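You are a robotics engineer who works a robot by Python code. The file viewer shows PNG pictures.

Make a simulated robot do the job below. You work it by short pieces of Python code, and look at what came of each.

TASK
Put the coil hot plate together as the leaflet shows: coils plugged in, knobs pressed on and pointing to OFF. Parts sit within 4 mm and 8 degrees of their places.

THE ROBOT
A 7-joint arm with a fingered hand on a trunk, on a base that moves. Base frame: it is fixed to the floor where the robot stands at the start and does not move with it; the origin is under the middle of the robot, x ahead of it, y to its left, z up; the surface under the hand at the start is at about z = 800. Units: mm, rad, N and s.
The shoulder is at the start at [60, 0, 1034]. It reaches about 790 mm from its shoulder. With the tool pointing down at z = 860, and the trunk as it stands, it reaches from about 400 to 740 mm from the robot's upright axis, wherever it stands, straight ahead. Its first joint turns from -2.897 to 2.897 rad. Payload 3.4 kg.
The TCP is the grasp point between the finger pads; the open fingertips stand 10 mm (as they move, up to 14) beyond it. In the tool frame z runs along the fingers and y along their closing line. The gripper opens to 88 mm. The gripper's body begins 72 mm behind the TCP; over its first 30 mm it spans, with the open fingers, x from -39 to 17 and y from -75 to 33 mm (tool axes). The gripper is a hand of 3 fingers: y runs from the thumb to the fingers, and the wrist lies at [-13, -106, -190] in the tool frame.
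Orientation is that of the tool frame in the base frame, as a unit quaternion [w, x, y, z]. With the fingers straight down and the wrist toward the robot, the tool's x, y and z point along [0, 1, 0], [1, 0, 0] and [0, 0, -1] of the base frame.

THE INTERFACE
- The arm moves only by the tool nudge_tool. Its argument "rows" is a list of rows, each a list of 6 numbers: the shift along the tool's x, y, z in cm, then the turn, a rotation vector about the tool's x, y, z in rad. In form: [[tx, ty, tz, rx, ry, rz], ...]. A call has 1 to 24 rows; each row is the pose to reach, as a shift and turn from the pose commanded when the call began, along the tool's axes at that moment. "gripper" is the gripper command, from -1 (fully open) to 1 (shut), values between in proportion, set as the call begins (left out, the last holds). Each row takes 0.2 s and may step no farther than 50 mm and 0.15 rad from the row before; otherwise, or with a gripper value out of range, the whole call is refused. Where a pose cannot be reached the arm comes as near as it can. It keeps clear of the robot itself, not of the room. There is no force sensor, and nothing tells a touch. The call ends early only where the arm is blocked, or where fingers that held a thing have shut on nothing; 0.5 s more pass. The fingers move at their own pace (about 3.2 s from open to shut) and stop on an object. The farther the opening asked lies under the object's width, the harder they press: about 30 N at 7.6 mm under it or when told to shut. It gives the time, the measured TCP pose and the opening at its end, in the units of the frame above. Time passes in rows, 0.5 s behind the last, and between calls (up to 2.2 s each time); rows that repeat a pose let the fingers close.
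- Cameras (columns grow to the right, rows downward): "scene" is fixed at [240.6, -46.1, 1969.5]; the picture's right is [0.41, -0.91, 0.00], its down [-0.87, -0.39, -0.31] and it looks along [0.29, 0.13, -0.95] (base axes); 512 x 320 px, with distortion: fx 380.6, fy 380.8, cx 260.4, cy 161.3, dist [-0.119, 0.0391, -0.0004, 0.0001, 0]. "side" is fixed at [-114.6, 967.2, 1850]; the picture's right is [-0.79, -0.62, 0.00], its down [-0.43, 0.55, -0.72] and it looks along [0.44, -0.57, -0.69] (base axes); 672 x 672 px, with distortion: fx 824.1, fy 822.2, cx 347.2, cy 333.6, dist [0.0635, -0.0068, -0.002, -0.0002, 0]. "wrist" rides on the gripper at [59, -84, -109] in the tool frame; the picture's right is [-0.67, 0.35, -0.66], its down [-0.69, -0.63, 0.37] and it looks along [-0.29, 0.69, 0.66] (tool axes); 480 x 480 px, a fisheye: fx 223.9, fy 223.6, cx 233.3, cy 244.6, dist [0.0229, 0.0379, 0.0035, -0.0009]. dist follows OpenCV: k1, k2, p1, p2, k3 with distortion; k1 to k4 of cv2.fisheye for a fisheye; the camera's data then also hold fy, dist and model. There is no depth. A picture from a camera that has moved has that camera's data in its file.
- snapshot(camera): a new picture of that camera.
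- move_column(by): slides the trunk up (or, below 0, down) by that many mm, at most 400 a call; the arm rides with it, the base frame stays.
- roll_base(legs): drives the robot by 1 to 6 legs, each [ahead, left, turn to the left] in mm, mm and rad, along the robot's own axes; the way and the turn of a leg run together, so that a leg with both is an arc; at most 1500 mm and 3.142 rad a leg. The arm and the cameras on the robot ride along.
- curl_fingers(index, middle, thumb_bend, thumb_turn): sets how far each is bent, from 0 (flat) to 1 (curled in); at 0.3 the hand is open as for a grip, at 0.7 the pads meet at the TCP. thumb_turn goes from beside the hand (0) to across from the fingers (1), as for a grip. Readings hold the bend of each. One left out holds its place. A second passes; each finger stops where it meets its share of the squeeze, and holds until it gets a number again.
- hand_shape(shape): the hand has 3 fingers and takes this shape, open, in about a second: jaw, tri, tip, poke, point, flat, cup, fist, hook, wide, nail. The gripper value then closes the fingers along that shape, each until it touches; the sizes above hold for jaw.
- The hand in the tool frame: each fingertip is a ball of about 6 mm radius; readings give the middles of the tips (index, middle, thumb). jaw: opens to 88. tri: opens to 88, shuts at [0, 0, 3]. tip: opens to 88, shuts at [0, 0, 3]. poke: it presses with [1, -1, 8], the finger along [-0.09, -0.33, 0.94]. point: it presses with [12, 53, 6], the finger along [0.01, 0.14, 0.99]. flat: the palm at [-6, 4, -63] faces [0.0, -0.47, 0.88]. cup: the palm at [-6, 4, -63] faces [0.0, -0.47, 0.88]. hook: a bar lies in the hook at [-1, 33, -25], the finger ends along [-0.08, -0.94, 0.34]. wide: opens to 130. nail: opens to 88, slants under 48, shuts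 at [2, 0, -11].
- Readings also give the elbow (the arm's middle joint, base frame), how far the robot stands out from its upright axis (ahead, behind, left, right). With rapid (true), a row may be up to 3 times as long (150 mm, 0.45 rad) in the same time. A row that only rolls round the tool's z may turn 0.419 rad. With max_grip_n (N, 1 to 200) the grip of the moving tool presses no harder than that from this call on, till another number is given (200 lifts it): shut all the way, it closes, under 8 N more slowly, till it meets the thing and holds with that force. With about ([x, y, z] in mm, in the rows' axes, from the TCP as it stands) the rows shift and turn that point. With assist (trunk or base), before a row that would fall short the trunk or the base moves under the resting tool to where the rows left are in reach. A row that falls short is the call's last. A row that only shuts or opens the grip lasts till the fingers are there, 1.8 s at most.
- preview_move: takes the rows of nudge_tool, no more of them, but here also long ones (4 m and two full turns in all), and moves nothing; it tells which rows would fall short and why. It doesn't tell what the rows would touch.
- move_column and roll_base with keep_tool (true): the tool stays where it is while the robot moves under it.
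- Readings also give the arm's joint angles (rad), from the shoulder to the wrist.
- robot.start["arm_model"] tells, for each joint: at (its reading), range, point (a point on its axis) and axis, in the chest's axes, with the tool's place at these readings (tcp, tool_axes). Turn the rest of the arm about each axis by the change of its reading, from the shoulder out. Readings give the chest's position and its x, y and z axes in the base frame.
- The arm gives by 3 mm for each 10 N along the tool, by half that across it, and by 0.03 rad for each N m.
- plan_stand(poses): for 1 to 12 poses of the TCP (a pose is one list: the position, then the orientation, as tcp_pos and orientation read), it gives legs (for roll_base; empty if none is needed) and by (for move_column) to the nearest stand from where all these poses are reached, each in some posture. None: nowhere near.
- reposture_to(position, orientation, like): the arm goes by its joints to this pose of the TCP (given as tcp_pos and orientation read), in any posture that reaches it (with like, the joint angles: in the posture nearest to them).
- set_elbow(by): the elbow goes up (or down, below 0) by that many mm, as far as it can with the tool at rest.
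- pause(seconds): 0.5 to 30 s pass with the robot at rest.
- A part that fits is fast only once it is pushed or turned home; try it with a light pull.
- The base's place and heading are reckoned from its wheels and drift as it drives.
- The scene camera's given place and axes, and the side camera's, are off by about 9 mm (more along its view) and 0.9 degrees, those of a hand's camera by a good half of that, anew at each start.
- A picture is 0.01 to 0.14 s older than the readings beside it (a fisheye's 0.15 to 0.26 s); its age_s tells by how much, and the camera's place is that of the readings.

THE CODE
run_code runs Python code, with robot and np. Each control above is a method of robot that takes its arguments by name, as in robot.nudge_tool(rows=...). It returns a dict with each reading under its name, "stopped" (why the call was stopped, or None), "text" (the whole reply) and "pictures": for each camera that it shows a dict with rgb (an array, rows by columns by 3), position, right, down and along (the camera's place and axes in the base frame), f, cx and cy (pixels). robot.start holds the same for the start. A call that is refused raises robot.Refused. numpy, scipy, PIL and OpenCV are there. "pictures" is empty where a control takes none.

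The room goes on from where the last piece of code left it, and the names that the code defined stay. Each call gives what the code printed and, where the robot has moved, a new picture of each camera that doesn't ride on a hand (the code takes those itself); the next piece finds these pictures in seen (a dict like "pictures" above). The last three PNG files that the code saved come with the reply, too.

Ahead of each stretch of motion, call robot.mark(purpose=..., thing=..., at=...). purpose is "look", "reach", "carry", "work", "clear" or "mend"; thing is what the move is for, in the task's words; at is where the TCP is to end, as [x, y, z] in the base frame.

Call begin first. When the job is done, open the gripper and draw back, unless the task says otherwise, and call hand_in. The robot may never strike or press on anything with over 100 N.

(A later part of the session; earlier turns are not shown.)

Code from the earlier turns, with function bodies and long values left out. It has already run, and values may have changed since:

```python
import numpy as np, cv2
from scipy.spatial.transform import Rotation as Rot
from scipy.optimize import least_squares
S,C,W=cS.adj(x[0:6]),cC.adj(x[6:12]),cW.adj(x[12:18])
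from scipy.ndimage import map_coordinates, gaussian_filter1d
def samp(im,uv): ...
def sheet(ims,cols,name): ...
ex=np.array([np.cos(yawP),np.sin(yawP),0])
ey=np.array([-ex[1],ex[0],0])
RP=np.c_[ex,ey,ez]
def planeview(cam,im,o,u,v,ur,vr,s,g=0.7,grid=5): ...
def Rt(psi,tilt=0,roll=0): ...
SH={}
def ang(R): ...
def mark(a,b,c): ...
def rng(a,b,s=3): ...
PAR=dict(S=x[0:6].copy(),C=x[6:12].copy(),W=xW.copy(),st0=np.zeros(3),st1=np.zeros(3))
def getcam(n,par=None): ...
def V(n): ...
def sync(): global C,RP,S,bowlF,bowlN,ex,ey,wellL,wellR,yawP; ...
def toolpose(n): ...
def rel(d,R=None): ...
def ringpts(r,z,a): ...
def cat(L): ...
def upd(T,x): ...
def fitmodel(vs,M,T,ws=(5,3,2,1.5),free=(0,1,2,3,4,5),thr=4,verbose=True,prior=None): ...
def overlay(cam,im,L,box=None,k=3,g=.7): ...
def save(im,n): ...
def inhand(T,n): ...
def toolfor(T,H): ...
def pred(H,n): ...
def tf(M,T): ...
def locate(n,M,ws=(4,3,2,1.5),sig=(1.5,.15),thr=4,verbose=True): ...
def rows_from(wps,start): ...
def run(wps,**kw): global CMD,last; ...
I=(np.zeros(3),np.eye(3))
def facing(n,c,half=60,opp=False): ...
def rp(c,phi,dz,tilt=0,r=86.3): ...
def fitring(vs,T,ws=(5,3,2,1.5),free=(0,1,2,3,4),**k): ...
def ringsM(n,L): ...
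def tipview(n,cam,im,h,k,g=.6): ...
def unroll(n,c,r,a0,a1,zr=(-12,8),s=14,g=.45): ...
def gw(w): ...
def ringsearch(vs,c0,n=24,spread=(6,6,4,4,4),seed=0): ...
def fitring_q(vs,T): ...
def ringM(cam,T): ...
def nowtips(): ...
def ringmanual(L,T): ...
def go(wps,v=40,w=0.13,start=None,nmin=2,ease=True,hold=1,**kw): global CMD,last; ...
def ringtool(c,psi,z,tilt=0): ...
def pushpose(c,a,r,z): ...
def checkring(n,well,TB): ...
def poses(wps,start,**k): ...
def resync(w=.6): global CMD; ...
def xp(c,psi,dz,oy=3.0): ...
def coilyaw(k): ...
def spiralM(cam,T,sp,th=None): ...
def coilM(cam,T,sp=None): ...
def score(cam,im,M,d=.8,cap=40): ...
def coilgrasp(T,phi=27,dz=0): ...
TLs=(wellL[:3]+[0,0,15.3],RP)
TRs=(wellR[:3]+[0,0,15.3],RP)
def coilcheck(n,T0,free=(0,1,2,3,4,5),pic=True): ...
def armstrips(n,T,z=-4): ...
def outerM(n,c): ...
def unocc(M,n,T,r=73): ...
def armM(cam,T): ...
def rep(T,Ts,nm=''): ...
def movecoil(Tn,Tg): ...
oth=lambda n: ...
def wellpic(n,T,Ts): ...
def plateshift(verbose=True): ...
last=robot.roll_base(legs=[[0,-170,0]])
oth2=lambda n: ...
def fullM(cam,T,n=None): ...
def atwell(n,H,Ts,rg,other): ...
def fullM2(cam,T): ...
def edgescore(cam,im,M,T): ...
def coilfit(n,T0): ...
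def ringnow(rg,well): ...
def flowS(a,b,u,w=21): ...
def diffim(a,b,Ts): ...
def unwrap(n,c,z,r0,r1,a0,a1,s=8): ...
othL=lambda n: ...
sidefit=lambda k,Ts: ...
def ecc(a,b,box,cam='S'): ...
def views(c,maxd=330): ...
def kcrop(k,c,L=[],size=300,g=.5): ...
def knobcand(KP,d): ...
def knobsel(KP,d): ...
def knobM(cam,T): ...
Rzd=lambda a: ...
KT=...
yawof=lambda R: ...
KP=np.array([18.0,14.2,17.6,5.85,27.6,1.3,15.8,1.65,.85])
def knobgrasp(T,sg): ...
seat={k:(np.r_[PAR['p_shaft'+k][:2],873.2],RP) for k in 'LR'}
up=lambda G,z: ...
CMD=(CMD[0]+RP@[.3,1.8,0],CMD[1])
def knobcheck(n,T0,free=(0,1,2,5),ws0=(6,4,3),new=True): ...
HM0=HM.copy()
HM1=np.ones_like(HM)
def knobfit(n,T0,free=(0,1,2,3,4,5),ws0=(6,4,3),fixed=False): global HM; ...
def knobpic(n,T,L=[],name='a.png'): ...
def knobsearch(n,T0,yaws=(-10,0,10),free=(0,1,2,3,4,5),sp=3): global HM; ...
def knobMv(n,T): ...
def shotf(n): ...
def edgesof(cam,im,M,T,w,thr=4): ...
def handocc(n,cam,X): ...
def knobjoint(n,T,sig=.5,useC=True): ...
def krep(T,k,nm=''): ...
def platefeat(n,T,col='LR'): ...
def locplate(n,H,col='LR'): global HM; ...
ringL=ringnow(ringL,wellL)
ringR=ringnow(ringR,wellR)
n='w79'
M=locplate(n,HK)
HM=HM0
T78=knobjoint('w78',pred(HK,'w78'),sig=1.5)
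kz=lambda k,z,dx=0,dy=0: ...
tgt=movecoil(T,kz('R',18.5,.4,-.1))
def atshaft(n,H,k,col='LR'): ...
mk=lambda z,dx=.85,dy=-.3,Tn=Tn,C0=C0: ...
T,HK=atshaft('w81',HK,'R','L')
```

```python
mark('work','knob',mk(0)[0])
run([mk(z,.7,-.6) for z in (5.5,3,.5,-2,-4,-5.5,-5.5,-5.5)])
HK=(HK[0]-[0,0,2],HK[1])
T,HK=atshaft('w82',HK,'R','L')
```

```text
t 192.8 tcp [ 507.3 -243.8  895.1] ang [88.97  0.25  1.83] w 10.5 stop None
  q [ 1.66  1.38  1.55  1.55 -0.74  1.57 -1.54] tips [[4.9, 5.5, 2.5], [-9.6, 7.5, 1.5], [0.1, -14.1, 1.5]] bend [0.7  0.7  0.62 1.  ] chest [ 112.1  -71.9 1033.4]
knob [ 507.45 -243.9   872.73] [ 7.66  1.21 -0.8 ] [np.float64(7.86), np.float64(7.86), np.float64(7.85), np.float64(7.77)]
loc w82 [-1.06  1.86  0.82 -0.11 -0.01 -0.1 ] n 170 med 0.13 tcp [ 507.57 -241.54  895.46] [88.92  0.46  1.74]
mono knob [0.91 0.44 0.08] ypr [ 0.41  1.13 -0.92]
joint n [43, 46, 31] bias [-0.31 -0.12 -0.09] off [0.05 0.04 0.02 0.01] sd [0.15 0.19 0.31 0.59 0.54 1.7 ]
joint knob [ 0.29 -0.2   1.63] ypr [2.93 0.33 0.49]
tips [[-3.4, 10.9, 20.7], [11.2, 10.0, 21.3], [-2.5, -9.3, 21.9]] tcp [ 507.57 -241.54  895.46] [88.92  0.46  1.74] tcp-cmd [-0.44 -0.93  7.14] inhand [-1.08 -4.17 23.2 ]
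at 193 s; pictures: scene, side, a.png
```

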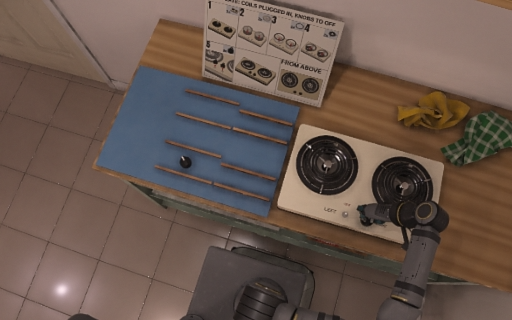

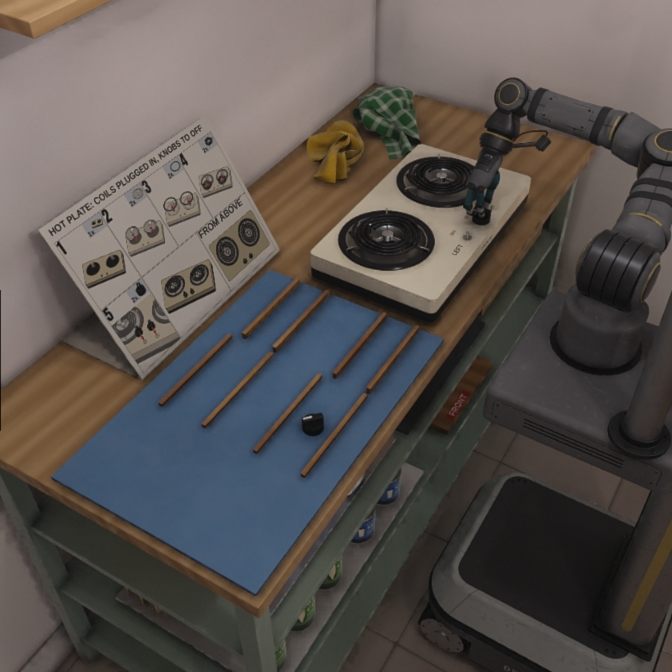

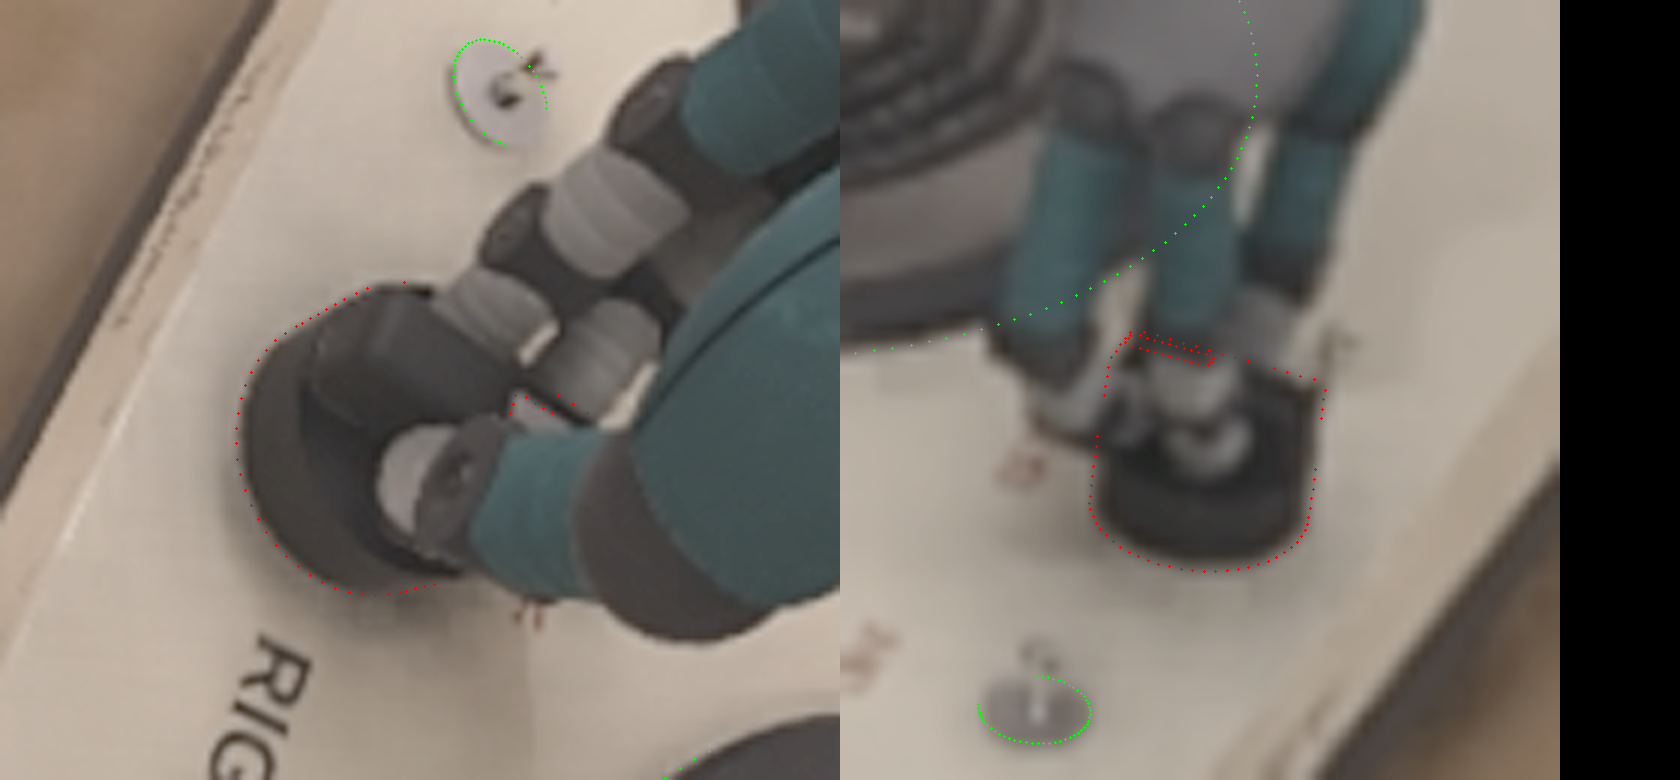

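```python
mark('work','knob',mk(3.4)[0])
run([mk(z,.7,-.6) for z in (-2,1,3.4,3.4,3.4)])
T,HK=atshaft('w83',(HK[0]+[0,0,.7],HK[1]),'R','L')
def diffk(a,b,c,k='S',h=30,z=10):
    u=(S if k=='S' else C).proj(c+[0,0,14])[0].astype(int); d=(SH[a][k].astype(float)-SH[b][k])[u[1]-h:u[1]+h,u[0]-h:u[0]+h]
    return cv2.resize((128+4*d).clip(0,255).astype(np.uint8),None,fx=z,fy=z,interpolation=cv2.INTER_CUBIC)
sheet([diffk('w82','w83',T[0]),diffk('w82','w83',T[0],'C',20,15)],2,'b.png')
```

```text
t 193.9 tcp [ 507.3 -242.9  896.7] ang [88.97  0.25  2.06] w 9.8 stop None
  q [ 1.67  1.38  1.55  1.56 -0.73  1.57 -1.54] tips [[4.1, 4.8, 2.8], [-9.7, 8.8, 0.9], [-0.4, -13.7, 2.3]] bend [0.7  0.7  0.62 1.  ] chest [ 113.8  -71.9 1033. ]
knob [ 509.11 -243.87  870.28] [10.55  2.18 -1.31] [np.float64(8.24), np.float64(8.23), np.float64(8.23), np.float64(8.22)]
loc w83 [-1.04  0.58  0.25 -0.05 -0.06 -0.1 ] n 173 med 0.12 tcp [ 507.07 -241.83  896.26] [88.99  0.21  1.9 ]
mono knob [ 1.45  0.94 -1.51] ypr [ 3.36  2.15 -1.42]
joint n [44, 47, 32] bias [-0.2  -0.13 -0.05] off [0.09 0.1  0.02 0.01] sd [0.15 0.2  0.34 0.62 0.49 1.82]
joint knob [ 0.46 -0.26  1.72] ypr [ 1.62 -0.07  0.57]
tips [[-3.6, 9.9, 21.1], [10.7, 11.4, 22.5], [-2.3, -9.1, 21.7]] tcp [ 507.07 -241.83  896.26] [88.99  0.21  1.9 ] tcp-cmd [-0.94 -1.22 -0.95] inhand [-1.83 -4.01 23.87]
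at 194 s; pictures: scene, side, a.png, b.png
```

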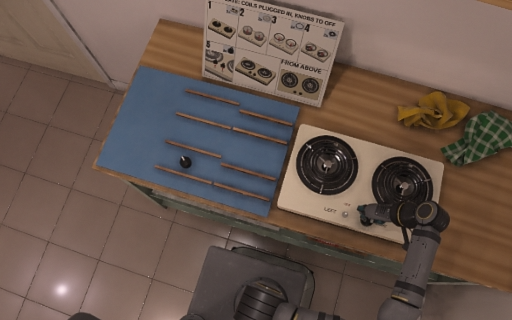

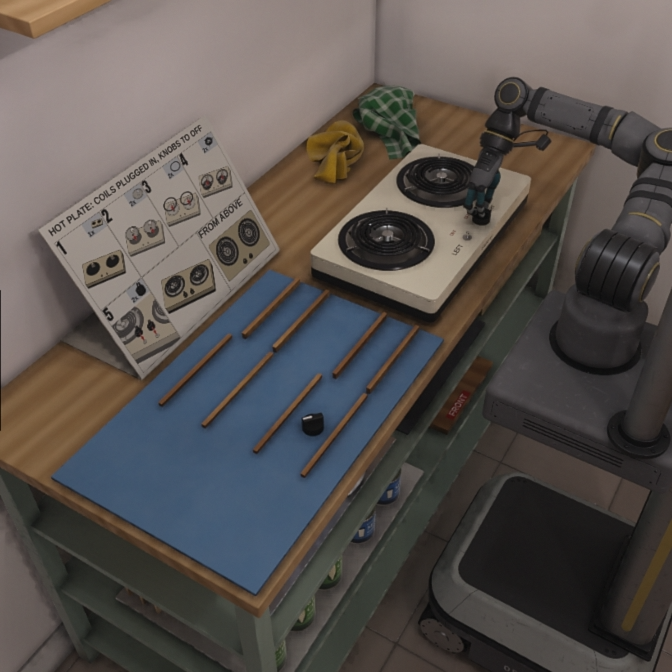

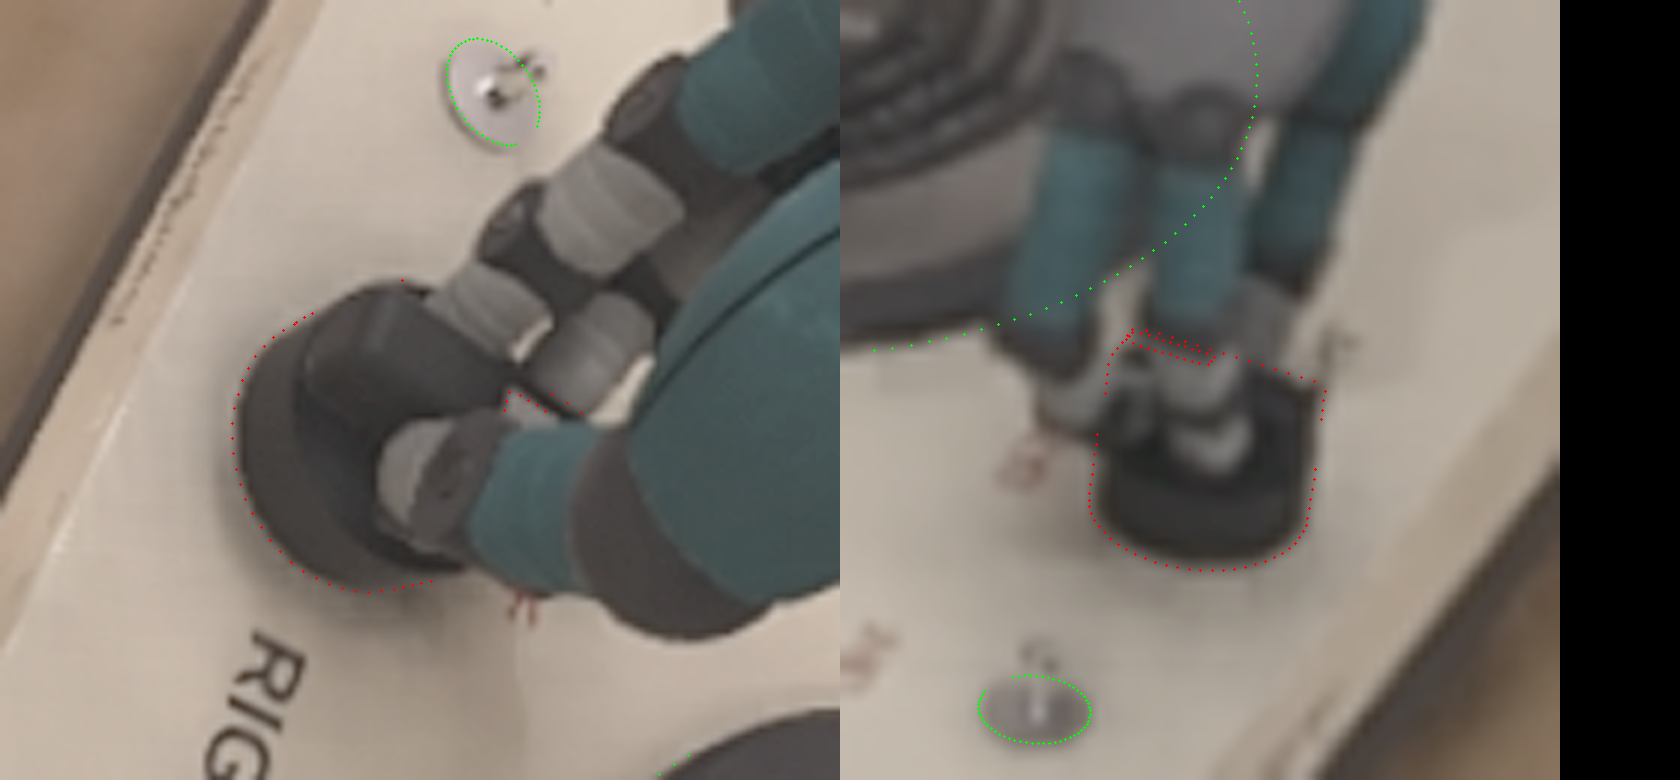

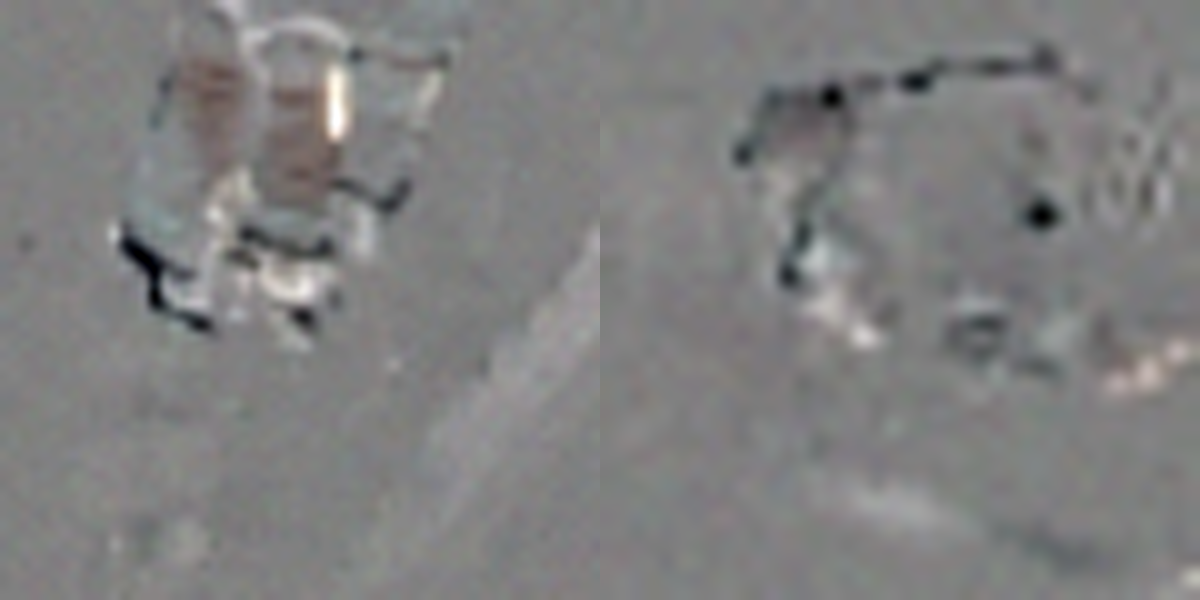

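```python
p0,R0=mk(1.5,.7,-2.5)
GN=knobgrasp(KT['N'],-1); GN=(GN[0]+[0,0,1.2],GN[1])
wps=[(np.array([512,-200,940.]),Rt(84)),(np.array([530,50,935.]),Rt(38)),(np.array([478,295,888.]),Rt(-25)),up(GN,27)]
txt=robot.preview_move(rows=rows_from([(p0+[0,0,22],R0)]+wps,CMD))['text']; print(txt); assert txt.startswith('every row')
mark('clear','knob',p0+[0,0,22])
run([(p0+[0,0,z],R0) for z in [0,0,1,4,12,22]],gripper=gw(29))
assert last['grip_width']>23 and not last['stopped']
CMD=(CMD[0]+[-.8,-.8,0],CMD[1])
mark('reach','knob',GN[0])
go(wps,v=40,w=.135,hold=3)
s=shotf('w84'); T=knobfit('w84',KT['N'],free=(0,1)); knobpic('w84',T)
Tr=fitmodel([(S,s['S'],knobM(S,kz('R',2))),(C,s['C'],knobM(C,kz('R',2)))],None,kz('R',2),ws=(2,1.5,1.2),free=(0,1,2,5),verbose=False); krep(Tr,'R')
save(tipview('w84',S,s['S'],48,8),'b.png')
```

```text
every row is in reach
fingertips at the last pose, as now bent (base frame): [[471.0, 329.0, 857.0], [466.0, 315.0, 859.0], [452.0, 335.0, 858.0]]
t 195.7 tcp [ 509.  -246.2  916.9] ang [88.97  0.25  2.06] w 29.1 stop None
  q [ 1.66  1.34  1.58  1.52 -0.7   1.61 -1.53] tips [[5.7, 21.3, 3.7], [-10.2, 19.8, 2.3], [-0.6, -21.4, 1.3]] bend [0.56 0.58 0.56 1.  ] chest [ 113.4  -71.6 1033.2]
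t 200.6 tcp [464.7 329.6 860.1] ang [-33.13   0.21  -0.15] w 29.1 stop None
  q [ 1.55 -0.98  2.25  1.4   0.07  1.06  1.63] tips [[5.7, 21.3, 3.7], [-10.2, 19.8, 2.3], [-0.6, -21.4, 1.3]] bend [0.56 0.58 0.56 1.  ] chest [ 112.9  -68.8 1033.8]
fit [463.47 329.09 807.6 ] ypr [56.97  0.    0.  ] n [78] med 0.2
tips [[9.8, -19.5, 49.8], [-6.1, -18.0, 51.3], [3.5, 23.2, 52.3]] tcp [464.23 333.5  861.2 ] [-32.99   0.12  -0.17] tcp-cmd [-0.06  2.25  1.  ] inhand [-3.96  1.88 53.61]
 knob [ 0.29 -0.66  1.39] ypr [5.9 0.  0. ]
at 201 s; pictures: scene, side, a.png, b.png
```

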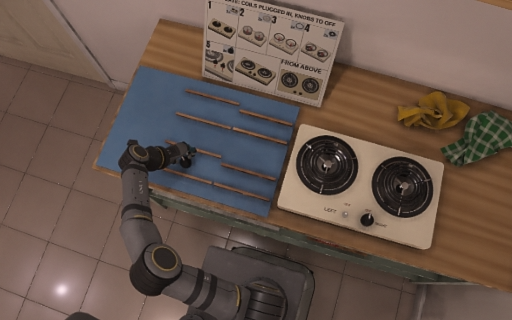

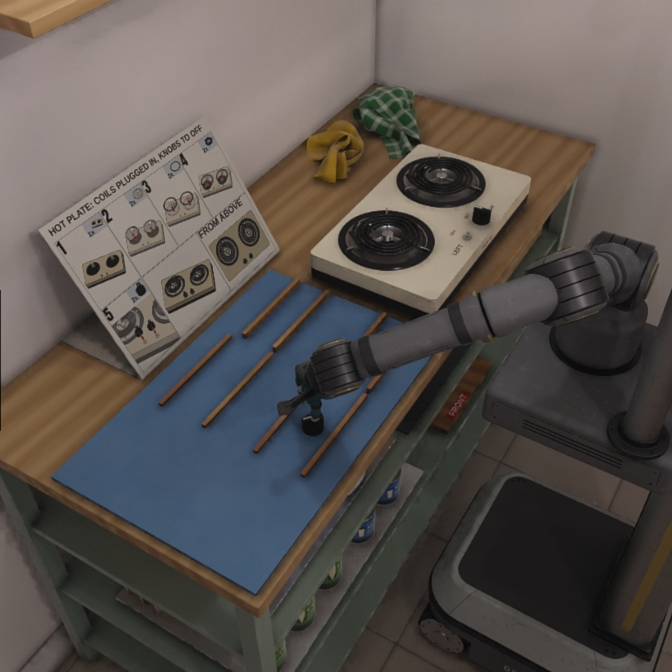

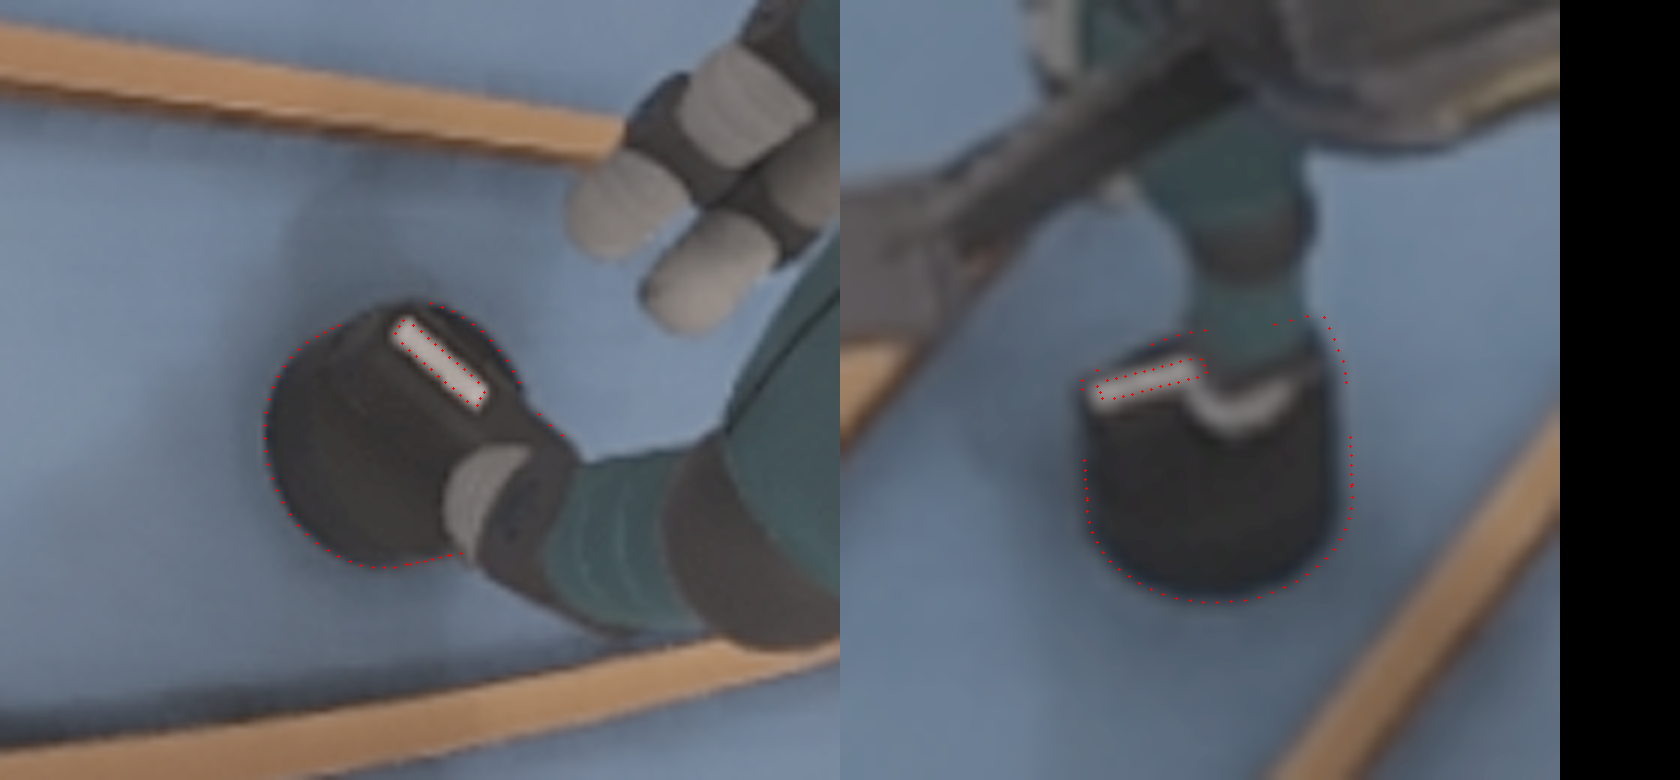

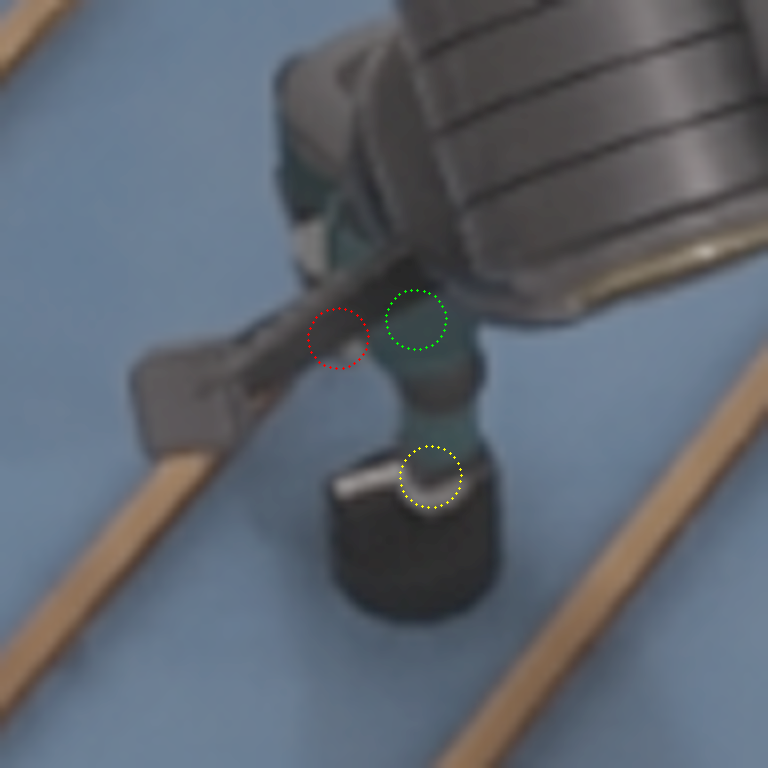

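```python
d=KT['N'][1]@np.array([-1.8,-1.4,-27.2]); tgt=rel(d)
PN=knobgrasp(seat['L'],-1)
print(robot.preview_move(rows=rows_from([tgt,rel([0,0,20]),(np.array([480,120,938.]),Rt(-52)),up(PN,40),up(PN,-10)],CMD))['text'])
mark('reach','knob',GN[0])
go([rel(d*[1,1,.5]),tgt],v=10,hold=2)
s=shotf('w85'); T=knobfit('w85',KT['N'],free=(0,1,2,5)); knobpic('w85',T); T=knobfit('w85',KT['N'],free=(0,1)); knobpic('w85',T)
```

```text
every row is in reach
fingertips at the last pose, as now bent (base frame): [[508.0, -205.0, 884.0], [493.0, -205.0, 885.0], [498.0, -163.0, 886.0]]
t 202.0 tcp [464.1 326.4 833.3] ang [-33.13   0.21  -0.15] w 29.1 stop None
  q [ 1.51 -1.07  2.2   1.42  0.18  1.01  1.6 ] tips [[5.7, 21.3, 3.7], [-10.2, 19.8, 2.3], [-0.6, -21.4, 1.3]] bend [0.56 0.58 0.56 1.  ] chest [ 112.9  -68.7 1034.3]
fit [461.76 330.71 806.9 ] ypr [57.27  0.    0.  ] n [69] med 0.1
tips [[6.0, -23.1, 22.7], [-9.9, -21.5, 24.1], [-0.0, 19.6, 25.2]] tcp [463.51 330.12 833.37] [-33.09   0.18  -0.22] tcp-cmd [-0.97  1.14  0.37] inhand [-0.36 -1.71 26.47]
fit [461.47 331.18 807.6 ] ypr [56.97  0.    0.  ] n [69] med 0.1
tips [[5.9, -23.6, 22.0], [-10.0, -22.1, 23.4], [-0.4, 19.1, 24.5]] tcp [463.51 330.12 833.37] [-33.09   0.18  -0.22] tcp-cmd [-0.97  1.14  0.37] inhand [-0.13 -2.21 25.78]
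at 202 s; pictures: scene, side, a.png
```

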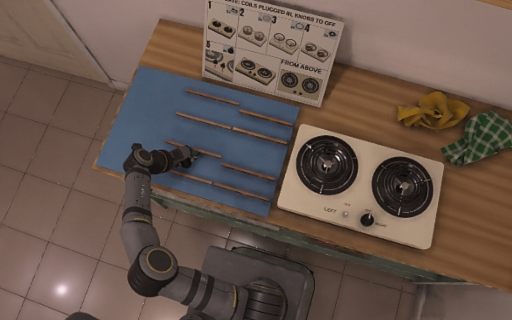

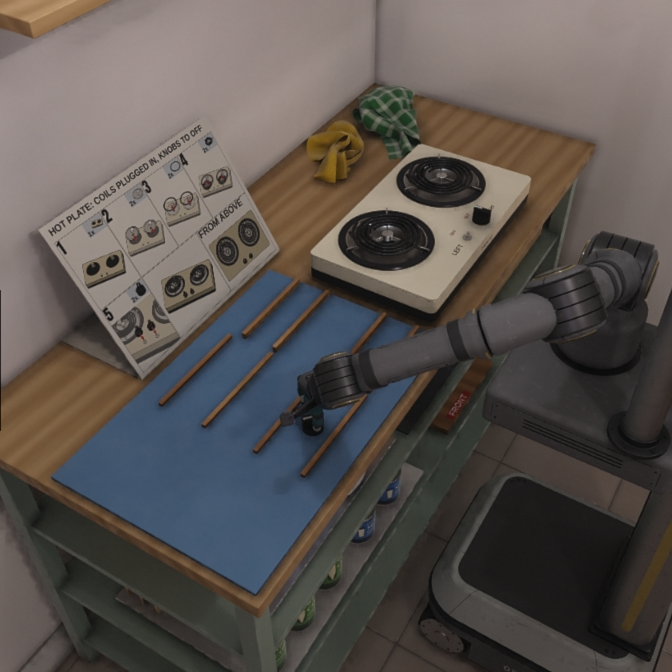

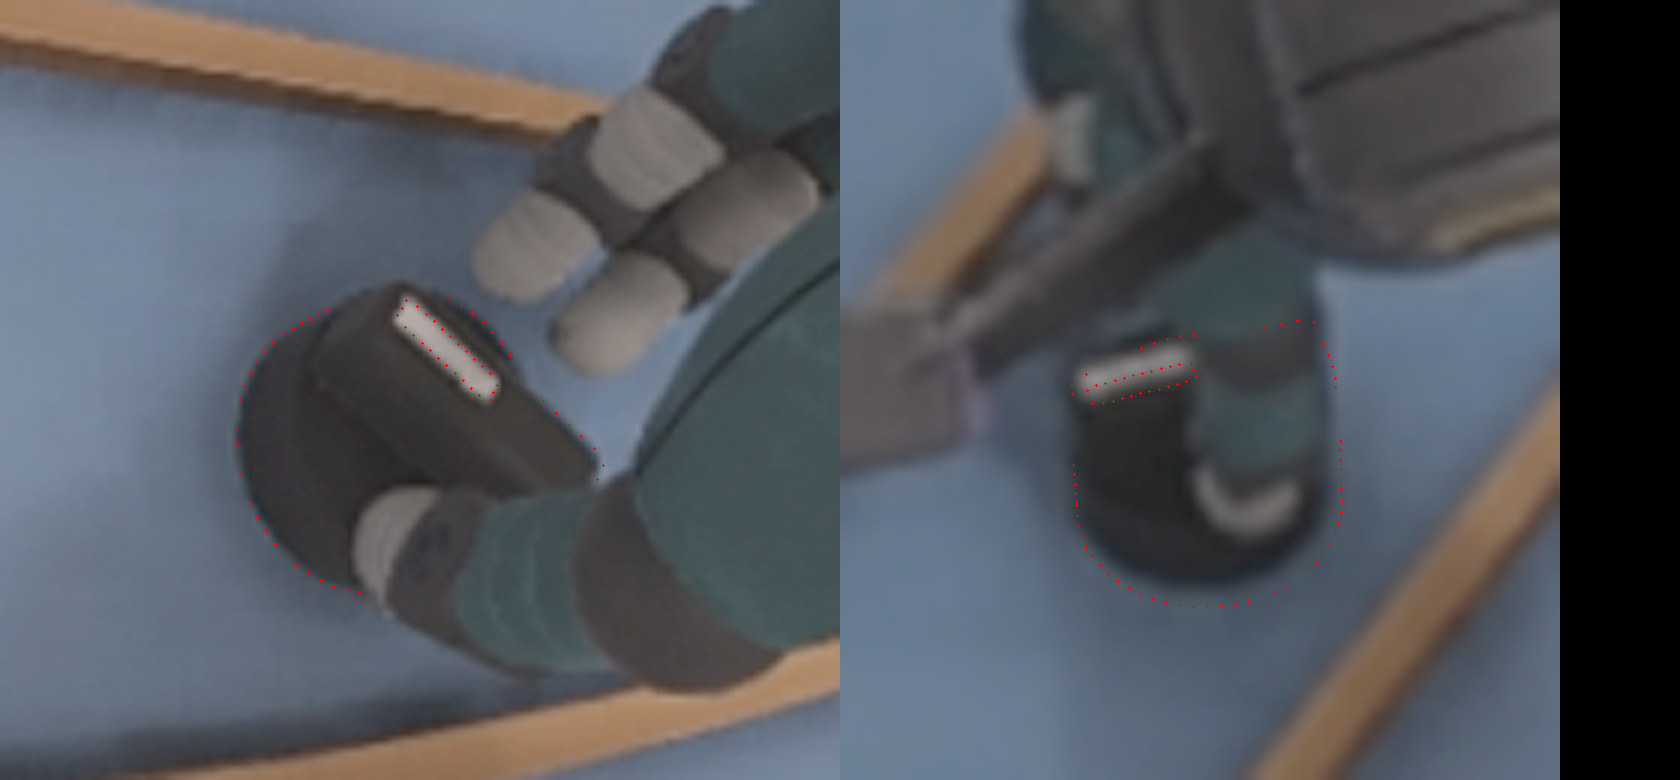

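```python
tgt=rel(KT['N'][1]@np.array([.4,.9,-.5]))
run([tgt]*5,gripper=1.0,max_grip_n=12)
s=shotf('w86'); T=knobsearch('w86',T,yaws=(-8,0,8),sp=2); knobpic('w86',T); HK=inhand(T,'w86')
assert 5<last['grip_width']<16
mark('carry','knob',toolfor(seat['L'],HK)[0]+[0,0,14])
go([rel([0,0,26])],v=9,hold=1)
s=shotf('w87'); T=knobsearch('w87',pred(HK,'w87'),yaws=(-8,0,8),sp=2); T=knobjoint('w87',T,sig=1.5); print(Rot.from_matrix(T[1]).as_euler('ZYX',degrees=True)); knobpic('w87',T,name='b.png')
```

```text
t 203.5 tcp [462.8 326.3 832.9] ang [-33.13   0.21  -0.15] w 7.7 stop None
  q [ 1.51 -1.07  2.2   1.42  0.18  1.01  1.6 ] tips [[4.5, 7.1, 3.7], [-9.7, 8.3, 3.1], [-0.6, -13.4, 1.5]] bend [0.69 0.68 0.64 1.  ] chest [ 112.9  -68.8 1034.3]
knob [462.22 331.72 807.6 ] [56.72 -0.12  0.43] [np.float64(7.83), np.float64(7.83), np.float64(7.83), np.float64(7.83)]
tips [[5.5, -9.7, 22.4], [-8.7, -11.0, 23.1], [0.3, 10.8, 24.5]] tcp [465.05 330.95 833.64] [-32.97   0.07  -0.24] tcp-cmd [1.11 1.15 1.14] inhand [-0.78 -2.76 26.05]
t 204.8 tcp [464.4 328.2 858.5] ang [-33.13   0.21  -0.15] w 7.0 stop None
  q [ 1.5  -1.03  2.17  1.42  0.17  1.06  1.58] tips [[5.5, 5.5, 2.4], [-10.0, 8.3, 3.3], [-0.1, -12.0, 1.5]] bend [0.69 0.68 0.64 1.  ] chest [ 112.9  -68.7 1034.3]
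knob [460.09 332.48 833.96] [61.68 -0.08  1.29] [np.float64(8.34), np.float64(8.34), np.float64(8.34), np.float64(8.34)]
joint n [65, 46, 32] bias [-0.2  -0.17 -0.11] off [-0.39 -0.49  0.19 -0.15] sd [0.18 0.42 0.69 0.52 0.45 0.78]
[62.32 -0.27  1.45]
tips [[5.2, -8.8, 22.0], [-10.5, -10.2, 21.2], [1.3, 9.1, 22.4]] tcp [462.93 331.6  858.74] [-33.04   0.05  -0.11] tcp-cmd [-1.02  1.79  0.24] inhand [-0.4  -3.34 24.17]
at 205 s; pictures: scene, side, a.png, b.png
```

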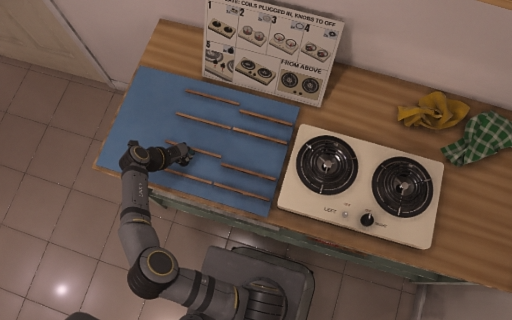

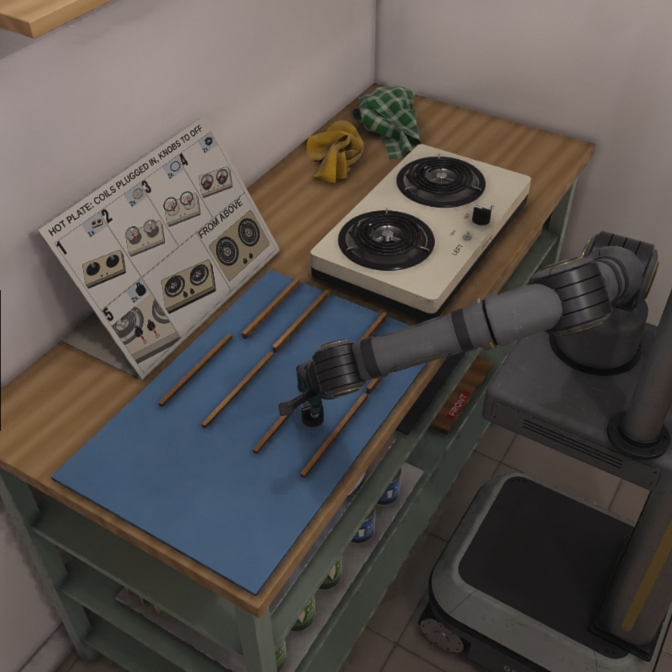

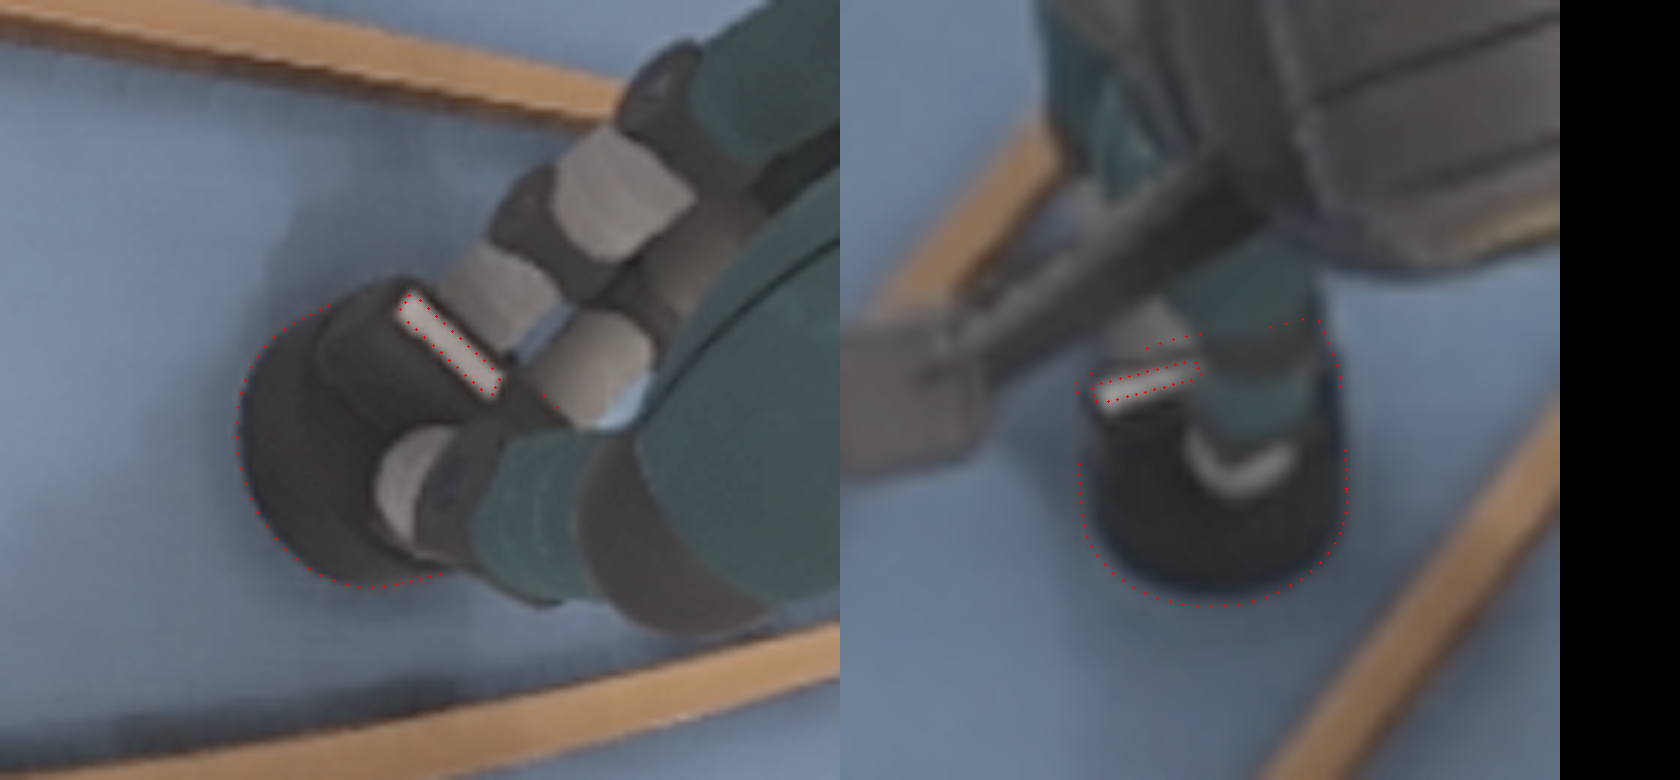

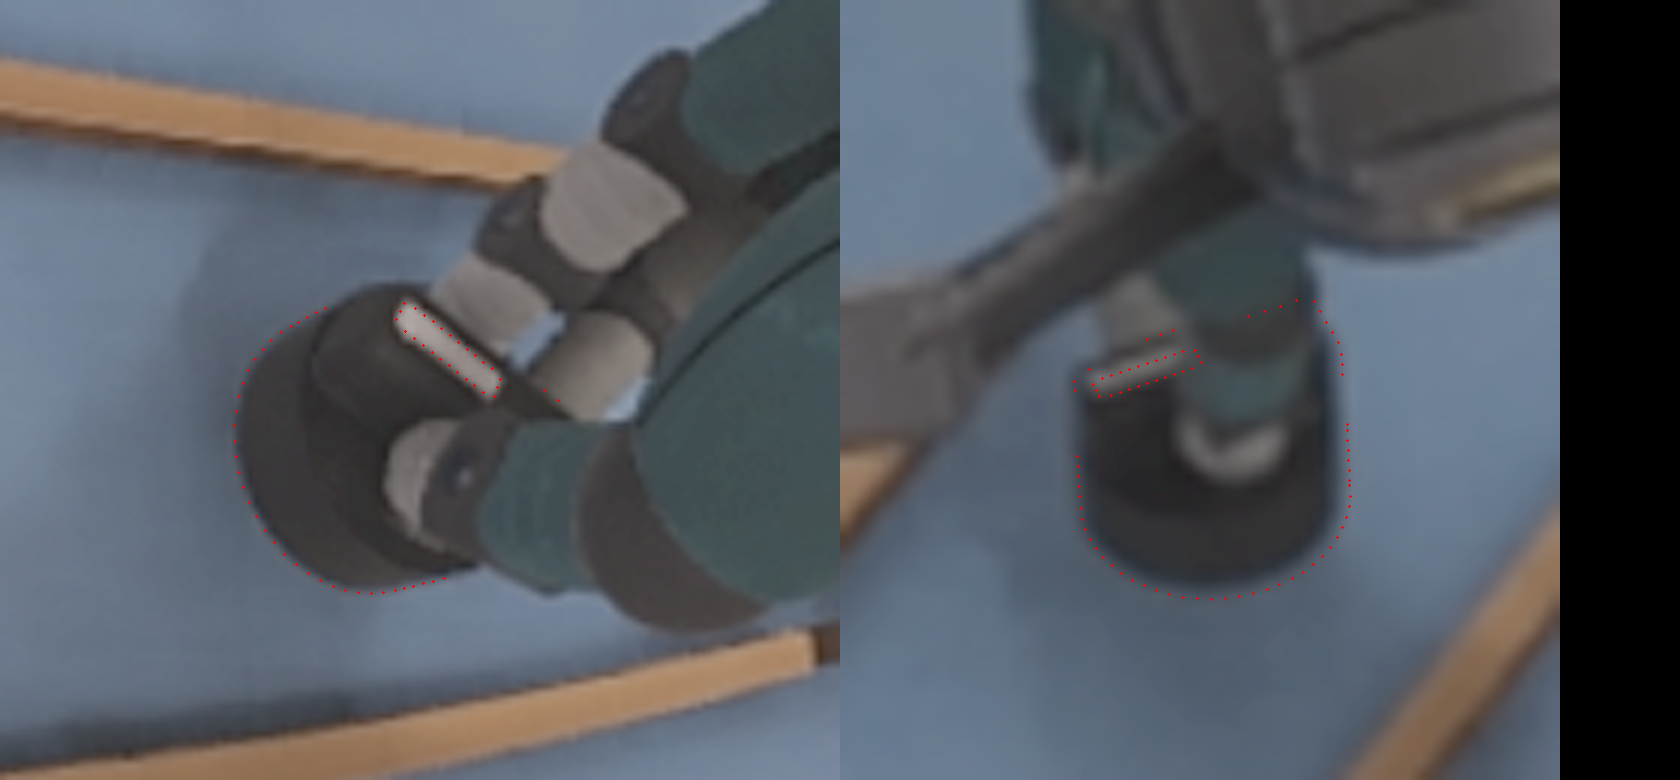

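```python
HK=inhand(T,'w87'); resync(.5)
P3=toolfor(kz('L',40),HK); print(P3[0],ang(P3[1]))
wps=[(CMD[0]+[2,-22,40],Rt(-36)),(np.array([480,130,938.]),Rt(-55)),(np.array([495,-100,944.]),Rt(-82)),P3]
txt=robot.preview_move(rows=rows_from(wps+[up(P3,-48)],CMD))['text']; print(txt); assert txt.startswith('every row')
mark('carry','knob',P3[0]-[0,0,25])
go(wps,v=40,hold=3)
T,HK=atshaft('w88',HK,'L','L')
n='w88'; Tr=knobfit(n,kz('R',1.7,.4,-.3),free=(0,1,5),ws0=(3,2)); krep(Tr,'R','right knob')
sheet([overlay(*V(n),[(knobMv(n,Tr),Tr)],(100,180,330,410),4,.9),planeview(*V(n),PAR['p_shaftL'],-ey,ex,(-20,20),(-20,20),14,g=1.5,grid=3)],2,'b.png')
```

```text
[ 500.17 -184.83  934.89] [-88.11  -1.42  -0.24]
every row is in reach
fingertips at the last pose, as now bent (base frame): [[506.0, -194.0, 885.0], [491.0, -197.0, 885.0], [500.0, -176.0, 885.0]]
t 208.4 tcp [ 501.2 -187.7  937.5] ang [-88.05  -1.6   -0.37] w 6.4 stop None
  q [ 1.93 -0.53  1.59  2.19 -0.18  0.81  1.48] tips [[6.0, 6.9, 4.1], [-10.0, 8.3, 3.3], [1.1, -13.0, 1.6]] bend [0.69 0.69 0.64 1.  ] chest [ 112.3  -70.3 1033.2]
knob [ 500.19 -181.39  913.66] [ 3.42  0.42 -0.23] [np.float64(10.46), np.float64(10.46), np.float64(10.46), np.float64(10.46)]
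loc w88 [-1.56 -1.77  1.61 -0.17  0.05  0.02] n 293 med 0.11 tcp [ 502.52 -184.45  938.1 ] [-88.08  -1.62  -0.58]
mono knob [ 1.96 -0.88 41.57] ypr [-3.98  0.49 -0.16]
joint n [65, 50, 20] bias [-0.14  0.03  0.13] off [ 0.56 -0.55 -0.04  0.02] sd [0.27 0.4  0.71 0.68 0.29 0.78]
joint knob [ 2.19 -0.56 41.96] ypr [-3.93  0.39 -0.11]
tips [[6.2, -9.3, 21.6], [-9.8, -10.3, 22.4], [1.8, 10.8, 23.5]] tcp [ 502.52 -184.45  938.1 ] [-88.08  -1.62  -0.58] tcp-cmd [2.35 0.38 3.21] inhand [-0.38 -2.8  25.43]
fit [ 507.83 -245.52  872.35] ypr [7.63 0.   0.  ] n [60] med 0.1
right knob knob [0.3  0.17 1.7 ] ypr [0.39 0.   0.  ]
at 208 s; pictures: scene, side, a.png, b.png
```

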